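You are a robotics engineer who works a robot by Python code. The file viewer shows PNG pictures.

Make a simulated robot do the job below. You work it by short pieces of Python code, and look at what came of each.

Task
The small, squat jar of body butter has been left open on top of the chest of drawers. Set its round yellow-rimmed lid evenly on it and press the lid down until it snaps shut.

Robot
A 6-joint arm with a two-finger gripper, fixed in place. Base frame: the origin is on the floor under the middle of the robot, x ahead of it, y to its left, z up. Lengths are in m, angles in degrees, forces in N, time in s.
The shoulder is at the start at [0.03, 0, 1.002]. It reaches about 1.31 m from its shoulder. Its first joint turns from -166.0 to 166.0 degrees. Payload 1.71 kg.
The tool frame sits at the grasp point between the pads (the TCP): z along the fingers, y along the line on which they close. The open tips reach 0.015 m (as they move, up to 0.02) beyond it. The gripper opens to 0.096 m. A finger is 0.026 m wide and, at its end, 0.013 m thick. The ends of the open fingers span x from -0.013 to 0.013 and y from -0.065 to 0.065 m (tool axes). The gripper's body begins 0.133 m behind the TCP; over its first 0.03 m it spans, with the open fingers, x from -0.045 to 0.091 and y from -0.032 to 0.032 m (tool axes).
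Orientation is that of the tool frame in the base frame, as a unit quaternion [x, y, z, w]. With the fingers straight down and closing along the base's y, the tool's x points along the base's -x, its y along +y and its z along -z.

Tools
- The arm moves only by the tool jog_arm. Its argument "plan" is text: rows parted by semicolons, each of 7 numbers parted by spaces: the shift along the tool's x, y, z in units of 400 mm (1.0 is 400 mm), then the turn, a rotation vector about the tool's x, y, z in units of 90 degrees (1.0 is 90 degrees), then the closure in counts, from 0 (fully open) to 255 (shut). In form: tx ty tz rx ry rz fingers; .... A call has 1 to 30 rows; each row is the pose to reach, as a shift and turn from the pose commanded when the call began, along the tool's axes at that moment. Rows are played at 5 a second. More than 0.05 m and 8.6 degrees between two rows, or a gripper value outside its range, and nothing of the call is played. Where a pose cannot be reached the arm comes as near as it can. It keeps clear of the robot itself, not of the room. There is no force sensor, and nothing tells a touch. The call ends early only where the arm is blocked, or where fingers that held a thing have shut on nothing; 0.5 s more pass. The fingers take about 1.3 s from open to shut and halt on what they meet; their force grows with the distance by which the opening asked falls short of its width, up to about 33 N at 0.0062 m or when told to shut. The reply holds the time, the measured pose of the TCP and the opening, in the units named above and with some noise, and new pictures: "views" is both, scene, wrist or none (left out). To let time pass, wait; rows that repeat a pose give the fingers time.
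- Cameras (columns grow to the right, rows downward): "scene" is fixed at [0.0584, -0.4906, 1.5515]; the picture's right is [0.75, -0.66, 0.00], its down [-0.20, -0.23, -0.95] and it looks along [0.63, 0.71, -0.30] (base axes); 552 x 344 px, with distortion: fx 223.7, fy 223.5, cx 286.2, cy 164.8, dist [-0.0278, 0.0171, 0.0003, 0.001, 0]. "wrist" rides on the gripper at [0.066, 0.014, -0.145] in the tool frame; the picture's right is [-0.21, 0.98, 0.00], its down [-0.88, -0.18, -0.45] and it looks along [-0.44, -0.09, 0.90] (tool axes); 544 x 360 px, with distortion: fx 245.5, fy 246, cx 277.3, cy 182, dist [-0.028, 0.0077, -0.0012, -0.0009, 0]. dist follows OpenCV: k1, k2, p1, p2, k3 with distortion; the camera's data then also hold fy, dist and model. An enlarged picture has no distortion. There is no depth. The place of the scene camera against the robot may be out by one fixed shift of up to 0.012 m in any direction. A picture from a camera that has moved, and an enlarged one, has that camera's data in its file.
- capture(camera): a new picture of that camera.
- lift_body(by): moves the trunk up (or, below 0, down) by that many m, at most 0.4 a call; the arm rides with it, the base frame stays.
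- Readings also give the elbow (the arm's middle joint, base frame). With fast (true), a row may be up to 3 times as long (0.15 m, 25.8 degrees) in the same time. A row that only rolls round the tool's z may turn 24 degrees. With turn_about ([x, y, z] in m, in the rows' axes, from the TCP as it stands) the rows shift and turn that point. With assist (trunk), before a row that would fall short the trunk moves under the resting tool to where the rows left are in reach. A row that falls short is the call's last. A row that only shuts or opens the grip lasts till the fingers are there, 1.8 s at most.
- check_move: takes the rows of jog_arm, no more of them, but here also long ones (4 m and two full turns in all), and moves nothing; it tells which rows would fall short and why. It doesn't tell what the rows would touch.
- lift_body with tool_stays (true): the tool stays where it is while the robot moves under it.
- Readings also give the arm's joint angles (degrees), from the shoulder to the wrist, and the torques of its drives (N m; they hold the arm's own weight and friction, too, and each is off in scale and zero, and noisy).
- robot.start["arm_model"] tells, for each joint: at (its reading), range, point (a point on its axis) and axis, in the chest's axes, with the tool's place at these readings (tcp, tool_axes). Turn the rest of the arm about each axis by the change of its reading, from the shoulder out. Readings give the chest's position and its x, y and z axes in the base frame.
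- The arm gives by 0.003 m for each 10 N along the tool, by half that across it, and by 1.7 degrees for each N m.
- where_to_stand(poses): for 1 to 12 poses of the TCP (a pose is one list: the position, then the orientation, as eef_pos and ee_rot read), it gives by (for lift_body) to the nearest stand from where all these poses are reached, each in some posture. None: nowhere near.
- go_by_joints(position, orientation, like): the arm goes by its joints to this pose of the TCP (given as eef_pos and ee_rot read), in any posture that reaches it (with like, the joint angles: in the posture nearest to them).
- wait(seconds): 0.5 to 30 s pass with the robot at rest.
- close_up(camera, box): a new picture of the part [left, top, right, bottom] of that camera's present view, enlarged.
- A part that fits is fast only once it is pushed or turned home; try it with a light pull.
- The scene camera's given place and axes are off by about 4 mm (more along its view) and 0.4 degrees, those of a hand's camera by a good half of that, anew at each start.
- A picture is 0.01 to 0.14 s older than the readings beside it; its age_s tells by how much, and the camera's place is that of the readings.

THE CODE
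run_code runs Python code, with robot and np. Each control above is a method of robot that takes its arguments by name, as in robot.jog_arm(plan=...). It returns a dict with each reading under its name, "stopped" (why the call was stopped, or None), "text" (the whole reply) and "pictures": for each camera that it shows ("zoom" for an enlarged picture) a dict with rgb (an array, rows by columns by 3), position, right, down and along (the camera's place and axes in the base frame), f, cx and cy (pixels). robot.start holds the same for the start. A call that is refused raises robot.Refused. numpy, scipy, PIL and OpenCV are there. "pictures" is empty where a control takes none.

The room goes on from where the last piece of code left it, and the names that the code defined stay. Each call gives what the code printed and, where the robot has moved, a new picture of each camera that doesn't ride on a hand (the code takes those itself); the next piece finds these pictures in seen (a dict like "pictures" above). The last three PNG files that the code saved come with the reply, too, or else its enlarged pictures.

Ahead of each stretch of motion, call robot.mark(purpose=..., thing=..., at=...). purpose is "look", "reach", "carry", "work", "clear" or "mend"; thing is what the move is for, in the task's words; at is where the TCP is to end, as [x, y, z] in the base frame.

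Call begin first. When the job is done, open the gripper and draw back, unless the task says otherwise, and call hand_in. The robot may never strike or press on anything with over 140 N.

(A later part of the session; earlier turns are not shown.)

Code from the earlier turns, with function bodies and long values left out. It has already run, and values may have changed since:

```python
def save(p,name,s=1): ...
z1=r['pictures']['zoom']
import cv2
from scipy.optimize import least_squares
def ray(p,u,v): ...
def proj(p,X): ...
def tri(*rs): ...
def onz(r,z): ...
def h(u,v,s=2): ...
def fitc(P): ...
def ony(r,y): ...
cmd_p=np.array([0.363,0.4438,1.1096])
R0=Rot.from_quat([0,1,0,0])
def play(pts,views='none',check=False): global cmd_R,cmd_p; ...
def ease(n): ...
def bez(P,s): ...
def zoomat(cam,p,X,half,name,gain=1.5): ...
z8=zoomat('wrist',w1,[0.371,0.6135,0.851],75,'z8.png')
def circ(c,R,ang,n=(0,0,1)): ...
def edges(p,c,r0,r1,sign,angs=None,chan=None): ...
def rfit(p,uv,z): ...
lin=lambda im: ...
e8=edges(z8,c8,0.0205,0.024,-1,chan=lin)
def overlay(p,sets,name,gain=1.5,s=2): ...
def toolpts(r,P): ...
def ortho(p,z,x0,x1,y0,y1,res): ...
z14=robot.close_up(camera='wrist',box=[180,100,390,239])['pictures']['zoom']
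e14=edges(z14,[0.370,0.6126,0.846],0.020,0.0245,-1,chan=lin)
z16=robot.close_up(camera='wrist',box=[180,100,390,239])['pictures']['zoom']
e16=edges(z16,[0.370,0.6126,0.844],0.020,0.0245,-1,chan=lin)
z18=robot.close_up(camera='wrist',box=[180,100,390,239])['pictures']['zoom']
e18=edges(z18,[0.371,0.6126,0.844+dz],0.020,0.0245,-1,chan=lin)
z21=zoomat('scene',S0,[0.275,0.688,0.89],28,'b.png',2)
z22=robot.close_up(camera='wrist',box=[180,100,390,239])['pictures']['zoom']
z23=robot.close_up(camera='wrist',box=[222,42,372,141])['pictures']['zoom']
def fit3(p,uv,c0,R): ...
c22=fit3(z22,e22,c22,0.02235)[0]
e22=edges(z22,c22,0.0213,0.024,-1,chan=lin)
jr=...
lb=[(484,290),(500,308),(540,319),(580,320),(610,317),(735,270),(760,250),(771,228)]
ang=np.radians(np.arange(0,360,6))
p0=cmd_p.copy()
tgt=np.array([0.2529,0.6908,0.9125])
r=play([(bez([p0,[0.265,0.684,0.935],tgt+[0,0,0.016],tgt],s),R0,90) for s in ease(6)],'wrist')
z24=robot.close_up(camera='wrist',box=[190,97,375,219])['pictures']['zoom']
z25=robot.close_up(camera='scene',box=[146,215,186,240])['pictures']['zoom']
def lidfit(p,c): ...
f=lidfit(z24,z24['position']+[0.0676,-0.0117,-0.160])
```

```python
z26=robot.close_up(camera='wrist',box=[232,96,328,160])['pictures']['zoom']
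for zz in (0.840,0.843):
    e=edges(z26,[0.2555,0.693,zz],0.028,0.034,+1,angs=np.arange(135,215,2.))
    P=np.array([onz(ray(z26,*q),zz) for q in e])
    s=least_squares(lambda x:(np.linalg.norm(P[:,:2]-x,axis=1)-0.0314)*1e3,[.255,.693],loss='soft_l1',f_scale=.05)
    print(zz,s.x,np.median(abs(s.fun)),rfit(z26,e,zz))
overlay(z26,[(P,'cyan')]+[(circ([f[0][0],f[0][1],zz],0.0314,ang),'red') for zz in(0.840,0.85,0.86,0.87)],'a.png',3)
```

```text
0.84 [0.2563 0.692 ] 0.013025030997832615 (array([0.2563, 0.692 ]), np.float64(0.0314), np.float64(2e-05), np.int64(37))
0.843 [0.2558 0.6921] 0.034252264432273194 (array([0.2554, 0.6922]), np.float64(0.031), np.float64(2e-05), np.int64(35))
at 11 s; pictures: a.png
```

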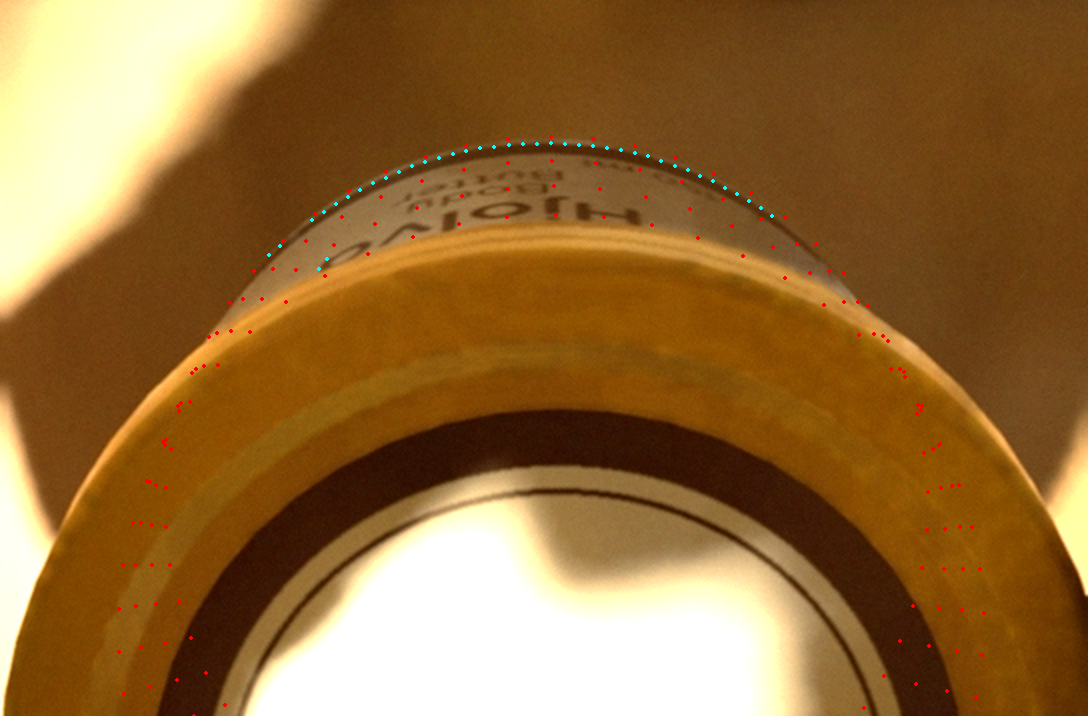

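```python
p0=cmd_p.copy();tgt=np.array([0.2531,0.6902,0.9020])
r=play([(np.r_[tgt[:2],z],R0,90) for z in (0.9100,0.9065,0.9038,0.9020)],'wrist')
r7=r
def look():
    a=robot.close_up(camera='wrist',box=[190,97,375,219])['pictures']['zoom'];overlay(a,[],'a.png',2)
    b=robot.close_up(camera='scene',box=[146,215,186,240])['pictures']['zoom'];overlay(b,[],'b.png',2.2)
    return a,b
z27,z28=look()
f=lidfit(z27,z27['position']+[0.0676,-0.0117,-0.160]);print(f,f[0]-z27['position'])
```

```text
cmd [0.2531 0.6902 0.902 ] stopped None
time: 12.1
eef_pos: [0.2541, 0.6904, 0.9046]
ee_rot: [0.0, 1.0, -0.001, 0.0]
opening: 0.0704
joint angles: [-73.4, 30.0, 0.0, 126.5, -0.9, 89.8, 73.4]
joint torques: [-0.32, -32.19, -0.32, -12.91, -0.09, -0.22, 0.08]
elbow: [0.1032, 0.24, 1.4339]
joints allow a turn about the tool's z of: [100.0, -240.0]
trunk travel left (down, up): [-0.169, 0.221]
chest position: [0.0158, 0.0009, 1.002]
chest axes: [[0.9999, 0.0, -0.0155], [0.0, 1.0, 0.0], [0.0155, 0.0, 0.9999]]
(array([0.2549, 0.6922, 0.889 ]), array([ 0.1203, -0.2341]), np.float64(0.028373681742834)) [ 0.0677 -0.0119 -0.1602]
at 12 s; pictures: scene, a.png, b.png
```

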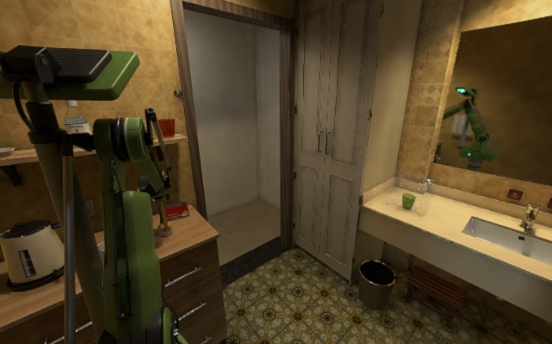

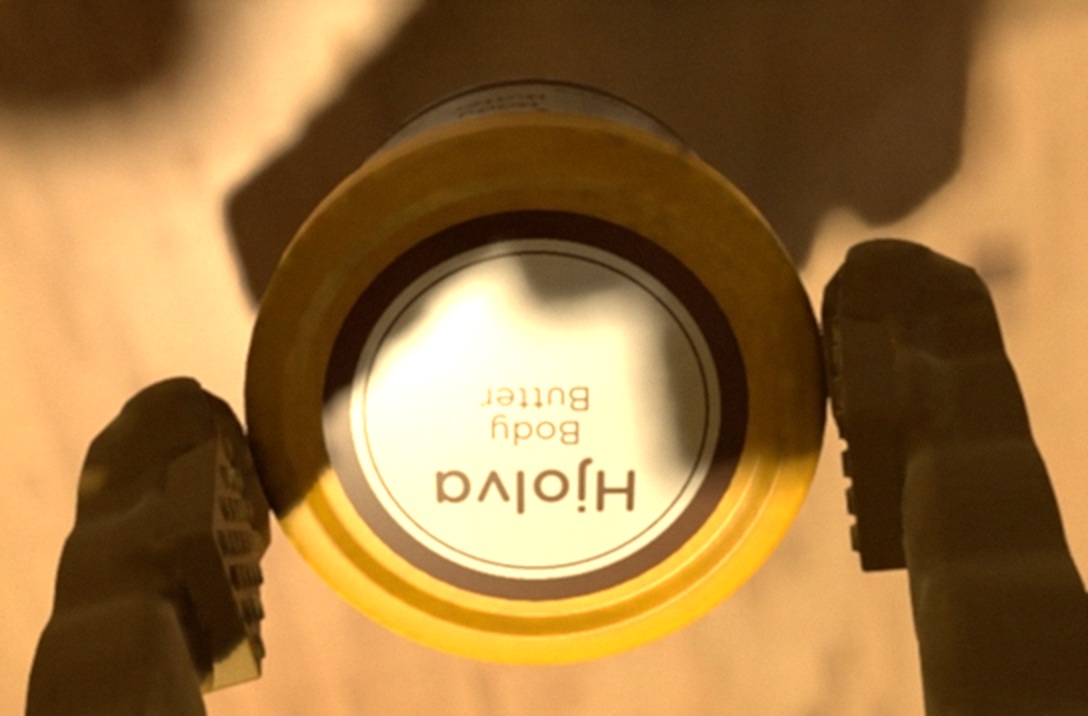

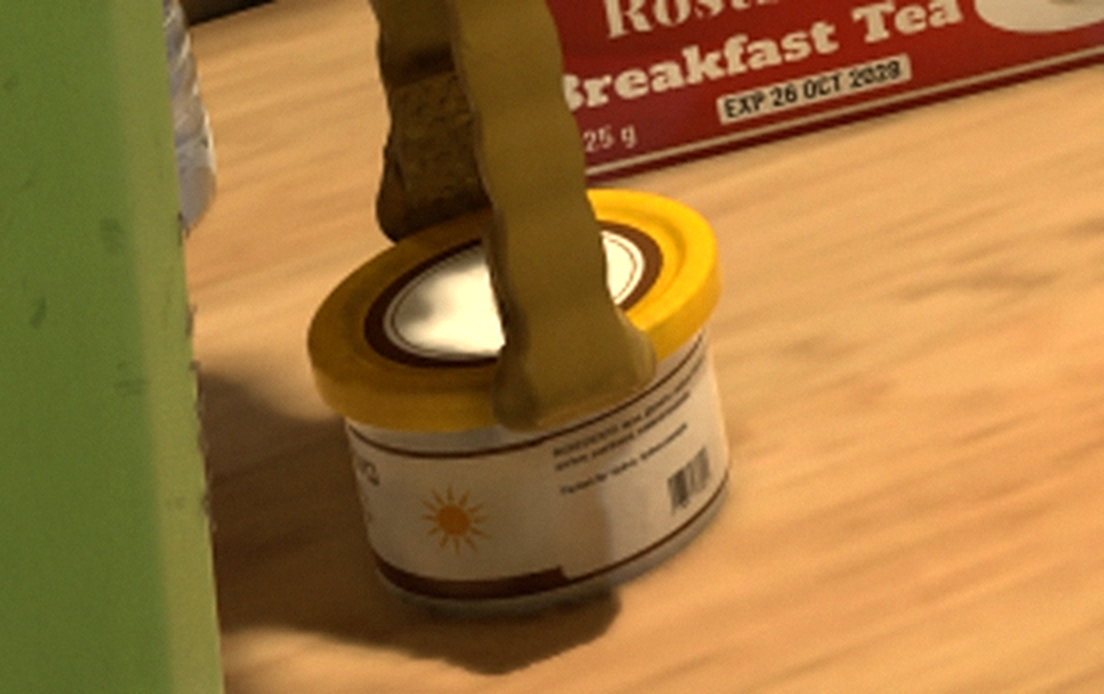

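```python
robot.mark(purpose='work',thing='yellow-rimmed lid',at=[0.2535,0.6903,0.900])
r=play([(np.r_[tgt[:2],z],R0,90) for z in (0.900,0.897,0.894,0.8915,0.890)],'wrist')
r8=r
z29,z30=look()
f=lidfit(z29,z29['position']+[0.0676,-0.0117,-0.160]);print(f,f[0]-z29['position'])
def force(r): t=r['joint torques'];return (t[1]+33.9)/0.725,(t[3]+14.3)/0.475
print(force(r7),force(r8))
```

```text
cmd [0.2531 0.6902 0.89  ] stopped None
time: 13.2
eef_pos: [0.2533, 0.6902, 0.903]
ee_rot: [-0.001, 1.0, 0.0, 0.001]
opening: 0.0704
joint angles: [-73.4, 30.3, 0.0, 126.8, -0.9, 89.8, 73.4]
joint torques: [1.38, -24.98, -0.32, -1.06, -0.02, 0.19, 0.06]
elbow: [0.1005, 0.2413, 1.4352]
joints allow a turn about the tool's z of: [100.0, -240.0]
trunk travel left (down, up): [-0.169, 0.221]
chest position: [0.0156, -0.0007, 1.0028]
chest axes: [[0.9999, 0.0, -0.015], [0.0, 1.0, 0.0012], [0.015, -0.0012, 0.9999]]
(array([0.2548, 0.6907, 0.8871]), array([ 0.058 , -0.2441]), np.float64(0.026984584910592913)) [ 0.0678 -0.0114 -0.1601]
(2.3586206896551736, 2.9263157894736858) (12.303448275862067, 27.873684210526317)
at 13 s; pictures: scene, a.png, b.png
```

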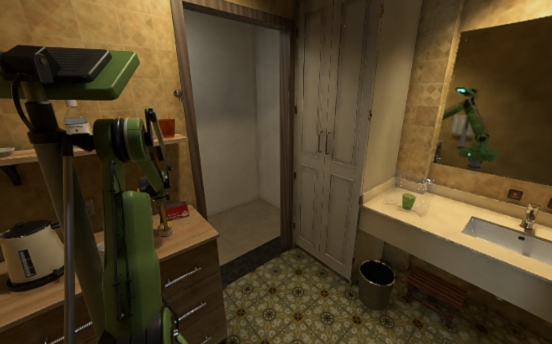

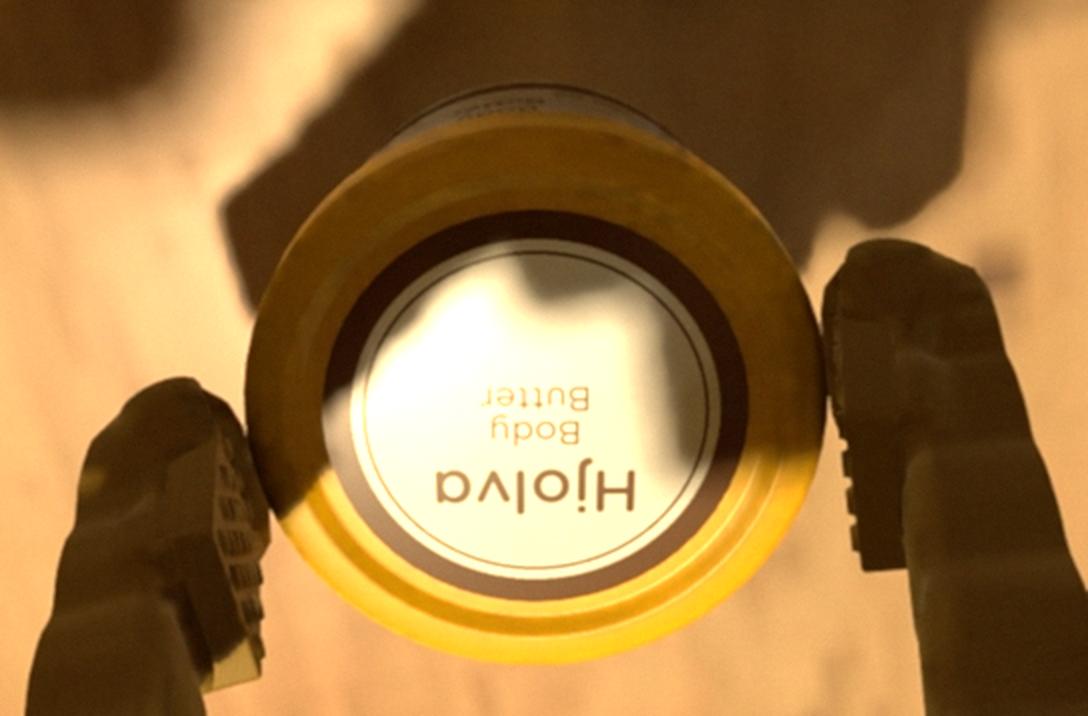

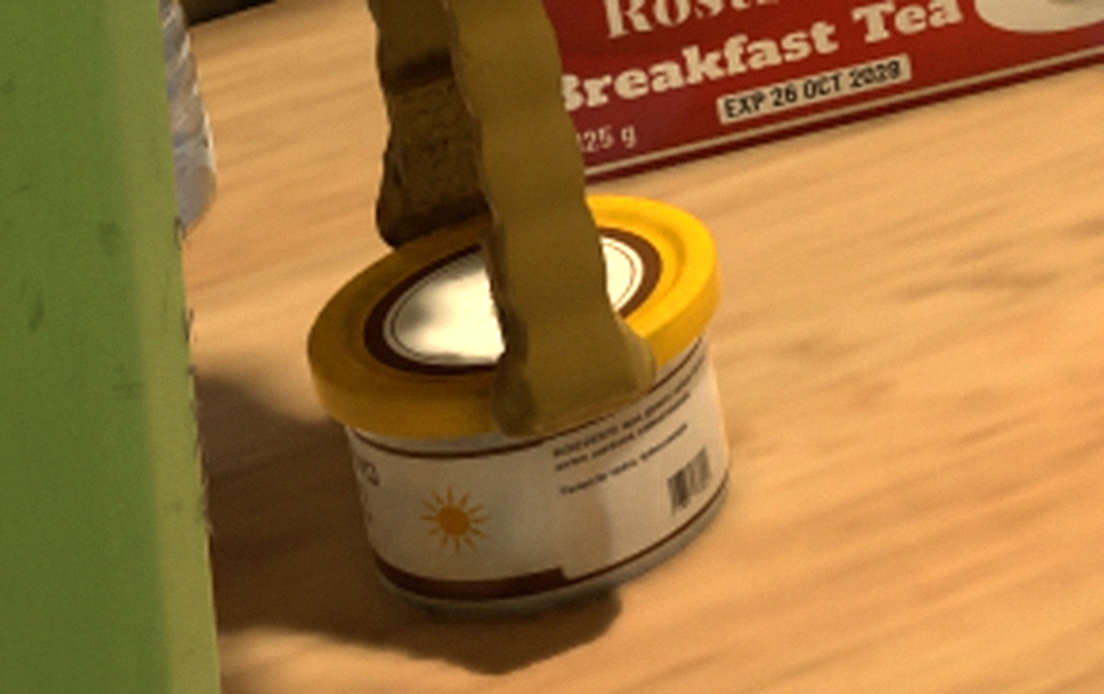

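```python
r=play([(np.r_[tgt[:2],z],R0,90) for z in (0.8875,0.885,0.883)],'wrist')
r9=r
z31,z32=look()
f=lidfit(z31,z31['position']+[0.0676,-0.0117,-0.160]);print(f,f[0]-z31['position'])
def force(r): t=r['joint torques'];return (t[1]+33.9)/0.253,(t[3]+14.3)/0.475
print(force(r8),force(r9))
def shift(a,b,box):
    l,t,rr,bb=box
    A=cv2.cvtColor(np.ascontiguousarray(a['rgb']).astype(np.uint8),cv2.COLOR_RGB2HSV)[...,1].astype(np.float32)
    B=cv2.cvtColor(np.ascontiguousarray(b['rgb']).astype(np.uint8),cv2.COLOR_RGB2HSV)[...,1].astype(np.float32)
    W=np.array([[1,0,l],[0,1,t]],np.float32)
    cc,W=cv2.findTransformECC(A[t:bb,l:rr].copy(),B,W,cv2.MOTION_TRANSLATION,(3,200,1e-6),None,5)
    return np.round(W[:,2]-[l,t],2),round(cc,3)
for a,b in((z28,z30),(z30,z32)):
    print(shift(a,b,(150,150,235,222)),shift(a,b,(305,88,368,165)),shift(a,b,(200,235,260,285)))
```

```text
cmd [0.2531 0.6902 0.883 ] stopped None
time: 14.3
eef_pos: [0.2537, 0.6897, 0.9003]
ee_rot: [-0.002, 1.0, -0.005, 0.0]
opening: 0.0704
joint angles: [-73.5, 30.7, 0.0, 126.9, -1.0, 90.3, 73.4]
joint torques: [0.93, -22.88, -0.38, 5.08, -0.2, 0.42, 0.14]
elbow: [0.1034, 0.2444, 1.4314]
joints allow a turn about the tool's z of: [100.0, -240.0]
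trunk travel left (down, up): [-0.169, 0.221]
chest position: [0.0154, -0.0011, 1.0026]
chest axes: [[0.9999, 0.0, -0.0148], [0.0, 1.0, 0.0016], [0.0148, -0.0016, 0.9999]]
(array([0.2554, 0.6904, 0.887 ]), array([-0.063 , -0.4827]), np.float64(0.02115982705340469)) [ 0.0678 -0.0129 -0.158 ]
(35.25691699604742, 27.873684210526317) (43.55731225296442, 40.800000000000004)
(array([-0.15,  3.21]), 0.994) (array([-0.25,  2.92]), 0.998) (array([-0.41,  0.28]), 0.922)
(array([-0.03,  0.41]), 0.998) (array([0.02, 0.21]), 0.998) (array([0.04, 0.35]), 0.996)
at 14 s; pictures: scene, a.png, b.png
```

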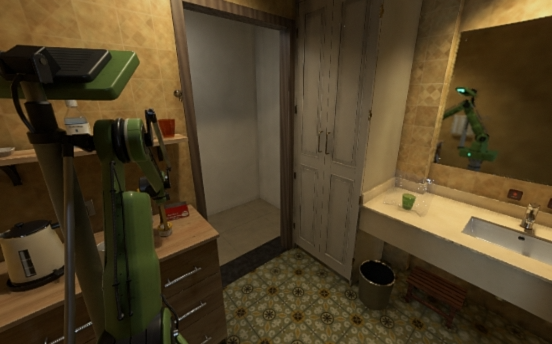

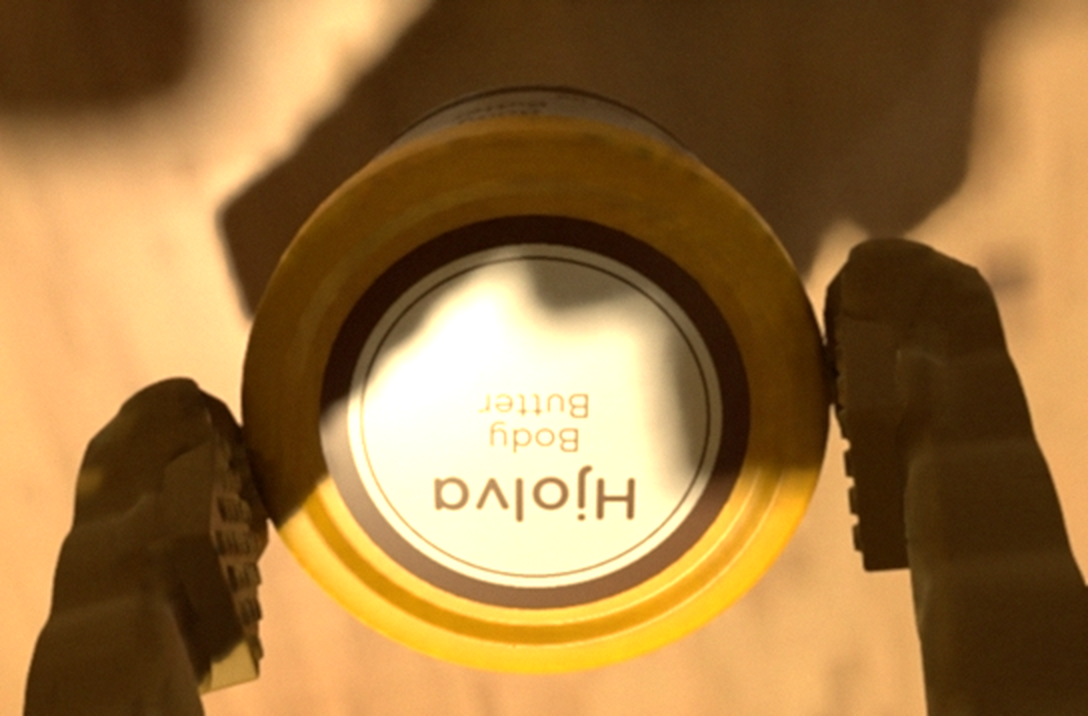

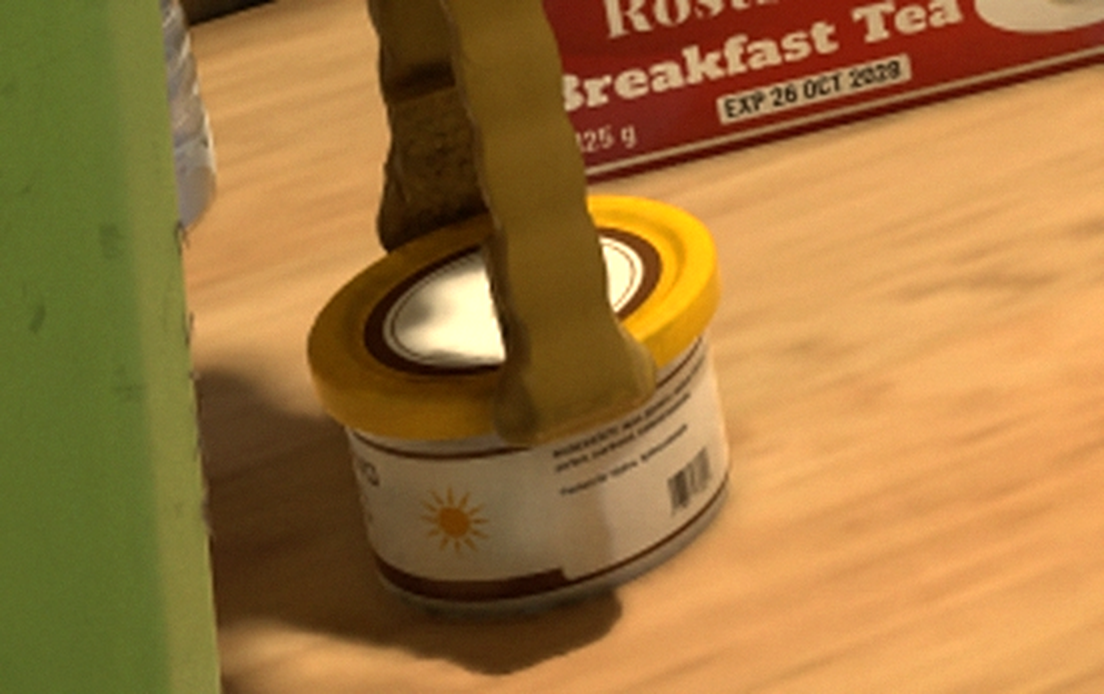

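```python
robot.mark(purpose='work',thing='yellow-rimmed lid',at=[0.2535,0.6903,0.906])
r=play([(np.r_[tgt[:2],z],R0,90) for z in (0.888,0.895,0.900,0.903,0.905)],'wrist')
r10=r
z33,z34=look()
f=lidfit(z33,z33['position']+[0.0676,-0.0117,-0.159]);print(f,f[0]-z33['position'])
print(force(r10))
for a,b in((z32,z34),):
    for bx in ((150,150,235,222),(305,88,368,165),(200,235,260,285)):
        try: print(shift(a,b,bx))
        except Exception as e: print('fail')
```

```text
cmd [0.2531 0.6902 0.905 ] stopped None
time: 15.6
eef_pos: [0.2538, 0.6898, 0.9061]
ee_rot: [-0.001, 1.0, -0.001, 0.0]
opening: 0.0704
joint angles: [-73.4, 29.8, 0.0, 126.4, -0.8, 89.8, 73.3]
joint torques: [0.09, -33.36, -0.31, -14.9, 0.12, -0.1, 0.05]
elbow: [0.1015, 0.2352, 1.4338]
joints allow a turn about the tool's z of: [100.0, -240.0]
trunk travel left (down, up): [-0.169, 0.221]
chest position: [0.0164, 0.0005, 1.0023]
chest axes: [[0.9999, 0.0, -0.0156], [0.0, 1.0, -0.0001], [0.0156, 0.0001, 0.9999]]
(array([0.2542, 0.6924, 0.8926]), array([ 0.1348, -0.8856]), np.float64(0.024659405260715403)) [ 0.0676 -0.0111 -0.1571]
(2.1343873517786527, -1.2631578947368414)
(array([ -2.64, -12.79]), 0.99)
(array([ -2.43, -12.2 ]), 0.955)
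(array([ -2.84, -12.51]), 0.986)
at 16 s; pictures: scene, a.png, b.png
```

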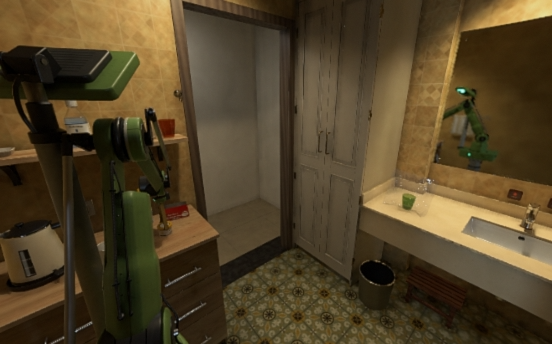

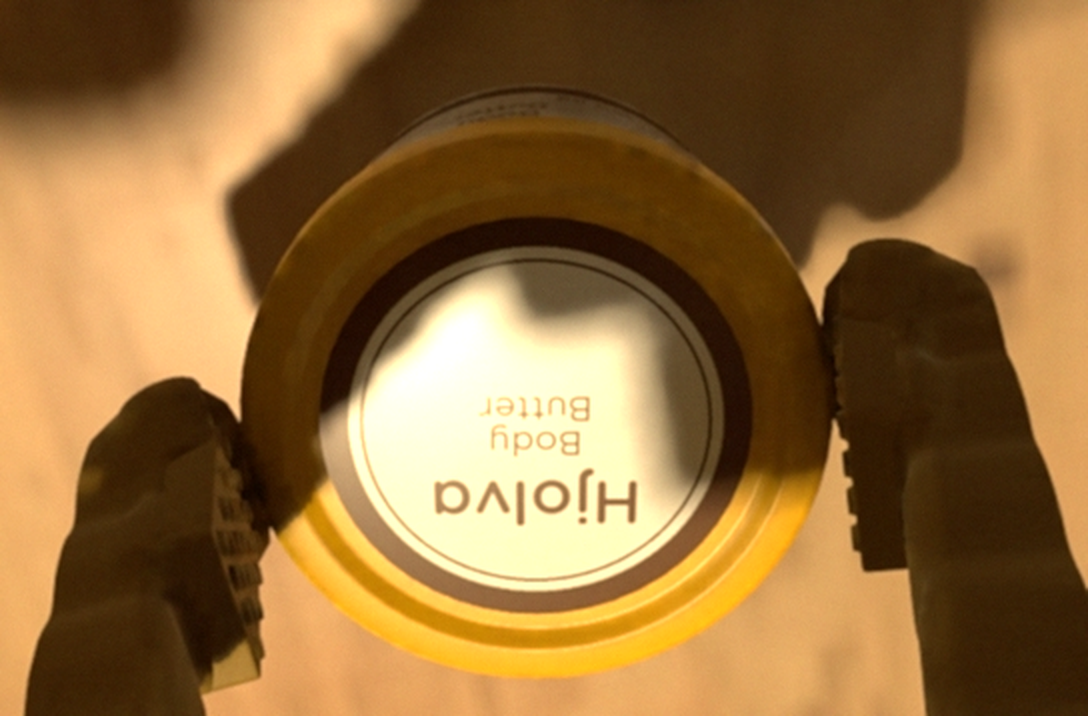

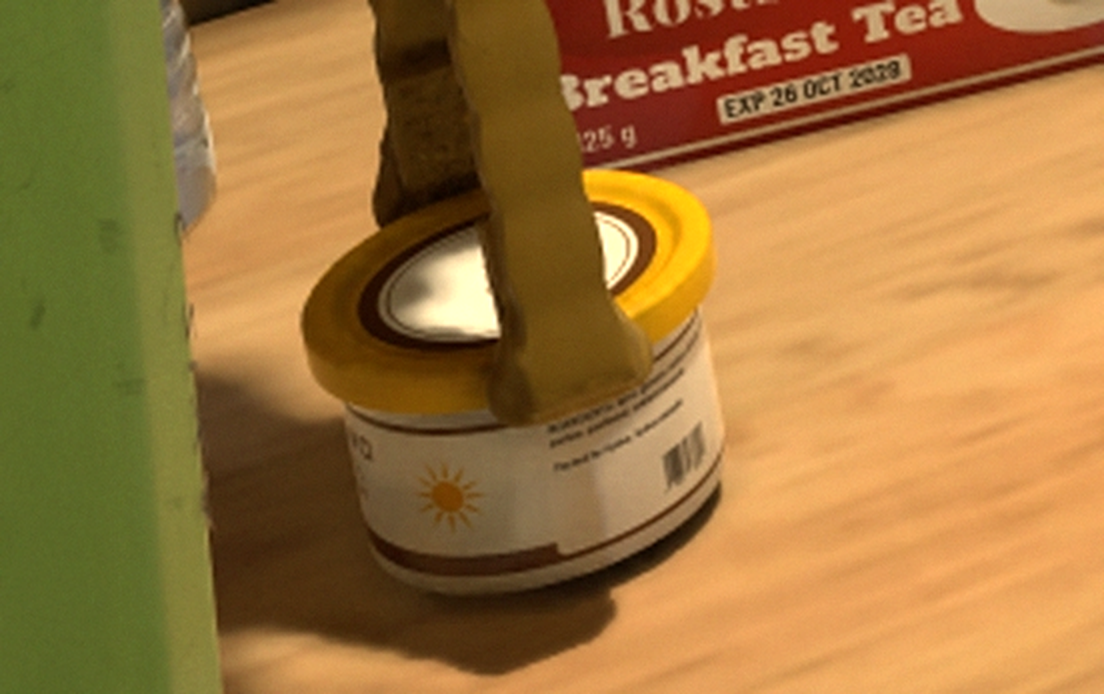

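```python
robot.mark(purpose='carry',thing='jar of body butter',at=[0.2535,0.6902,0.900])
r=play([(np.r_[tgt[:2],z],R0,90) for z in (0.9025,0.8998,0.8982)])
print(force(r))
end=np.array([0.28,0.61,1.01])
robot.mark(purpose='clear',thing='yellow-rimmed lid',at=end.tolist())
p0=cmd_p.copy()
pts=[(p0,R0,0)]+[(bez([p0,p0+[0,0,0.07],p0+[0.003,-0.01,0.10],end],s),R0,0) for s in ease(8)]
r=play(pts,'wrist')
w9=r['pictures']['wrist']
z35=zoomat('wrist',w9,[0.255,0.692,0.87],70,'a.png',1.8)
z36=robot.close_up(camera='scene',box=[146,215,186,240])['pictures']['zoom'];overlay(z36,[],'b.png',2)
z37=robot.close_up(camera='scene',box=[125,180,235,260])['pictures']['zoom'];overlay(z37,[],'c.png',1.5)
print(lidfit(z35,[0.255,0.693,0.887]))
```

```text
cmd [0.2531 0.6902 0.8982] stopped None
time: 16.3
eef_pos: [0.253, 0.6896, 0.9007]
ee_rot: [0.0, 1.0, -0.001, 0.001]
opening: 0.0704
joint angles: [-73.4, 30.3, 0.0, 127.0, -0.9, 89.9, 73.4]
joint torques: [0.98, -32.34, -0.37, -13.79, -0.14, -0.5, 0.06]
elbow: [0.103, 0.2413, 1.4311]
joints allow a turn about the tool's z of: [100.0, -240.0]
trunk travel left (down, up): [-0.169, 0.221]
chest position: [0.0162, 0.0003, 1.0024]
chest axes: [[0.9999, 0.0, -0.0154], [0.0, 1.0, 0.0], [0.0154, 0.0, 0.9999]]
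(6.166007905138321, 1.0736842105263191)
cmd [0.28 0.61 1.01] stopped None
time: 19.2
eef_pos: [0.2807, 0.6093, 1.0102]
ee_rot: [0.0, 1.0, 0.002, 0.002]
opening: 0.0962
joint angles: [-69.3, 16.5, 0.0, 117.6, -0.9, 89.4, 69.2]
joint torques: [-0.38, -26.93, -0.17, -15.75, -0.04, 0.04, 0.13]
elbow: [0.0787, 0.1339, 1.4823]
joints allow a turn about the tool's z of: [100.0, -240.0]
trunk travel left (down, up): [-0.169, 0.221]
chest position: [0.0163, 0.0005, 1.0023]
chest axes: [[0.9999, 0.0, -0.0156], [0.0, 1.0, -0.0001], [0.0156, 0.0001, 0.9999]]
(array([0.2558, 0.6917, 0.8875]), array([ 0.1383, -0.2321]), np.float64(0.02448337989809264))
at 19 s; pictures: scene, a.png, b.png, c.png
```

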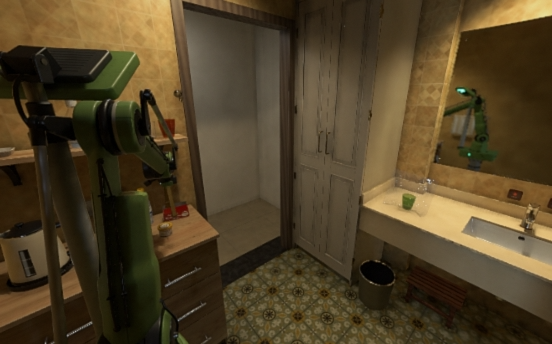

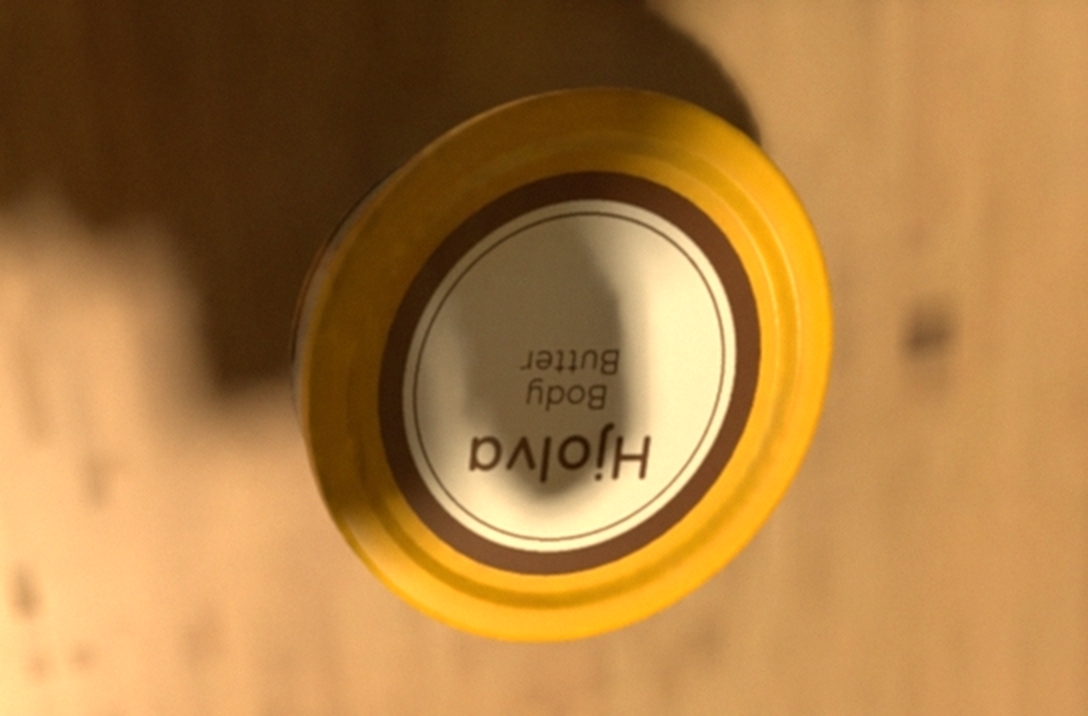

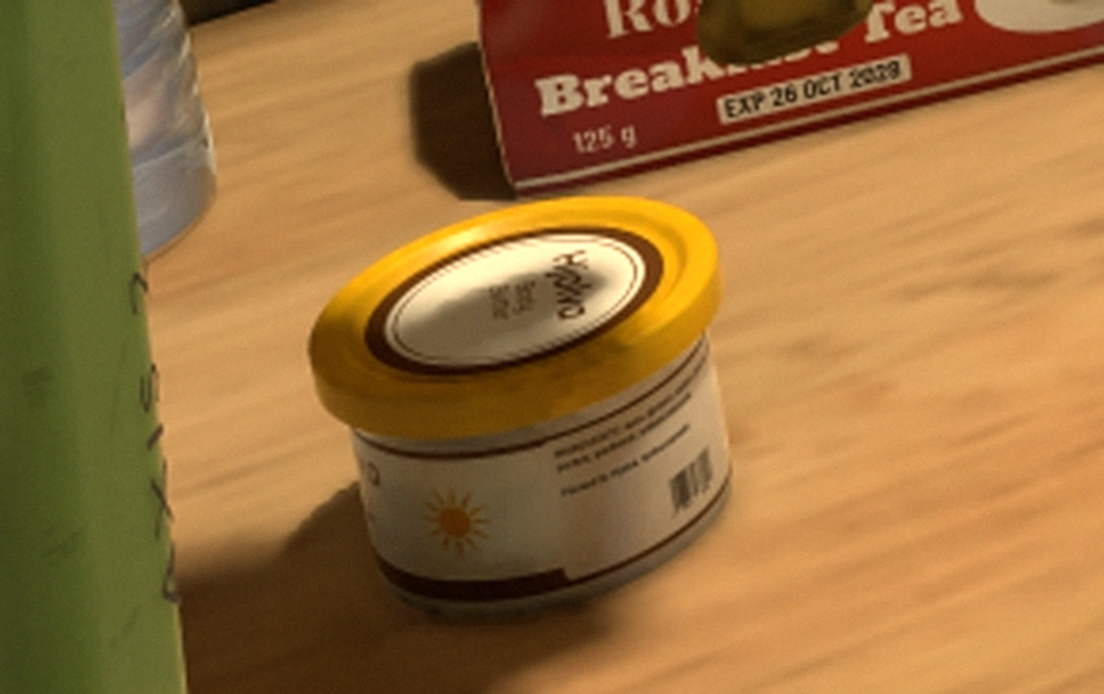

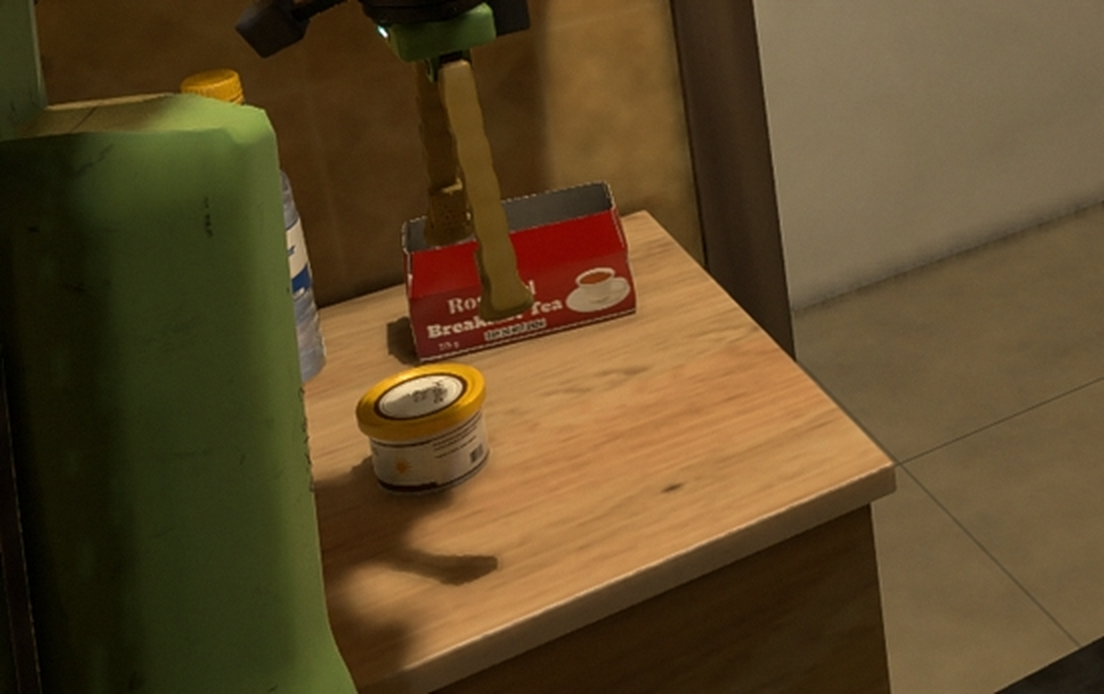

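Request:
hand_in()

```text
Handed in.
```

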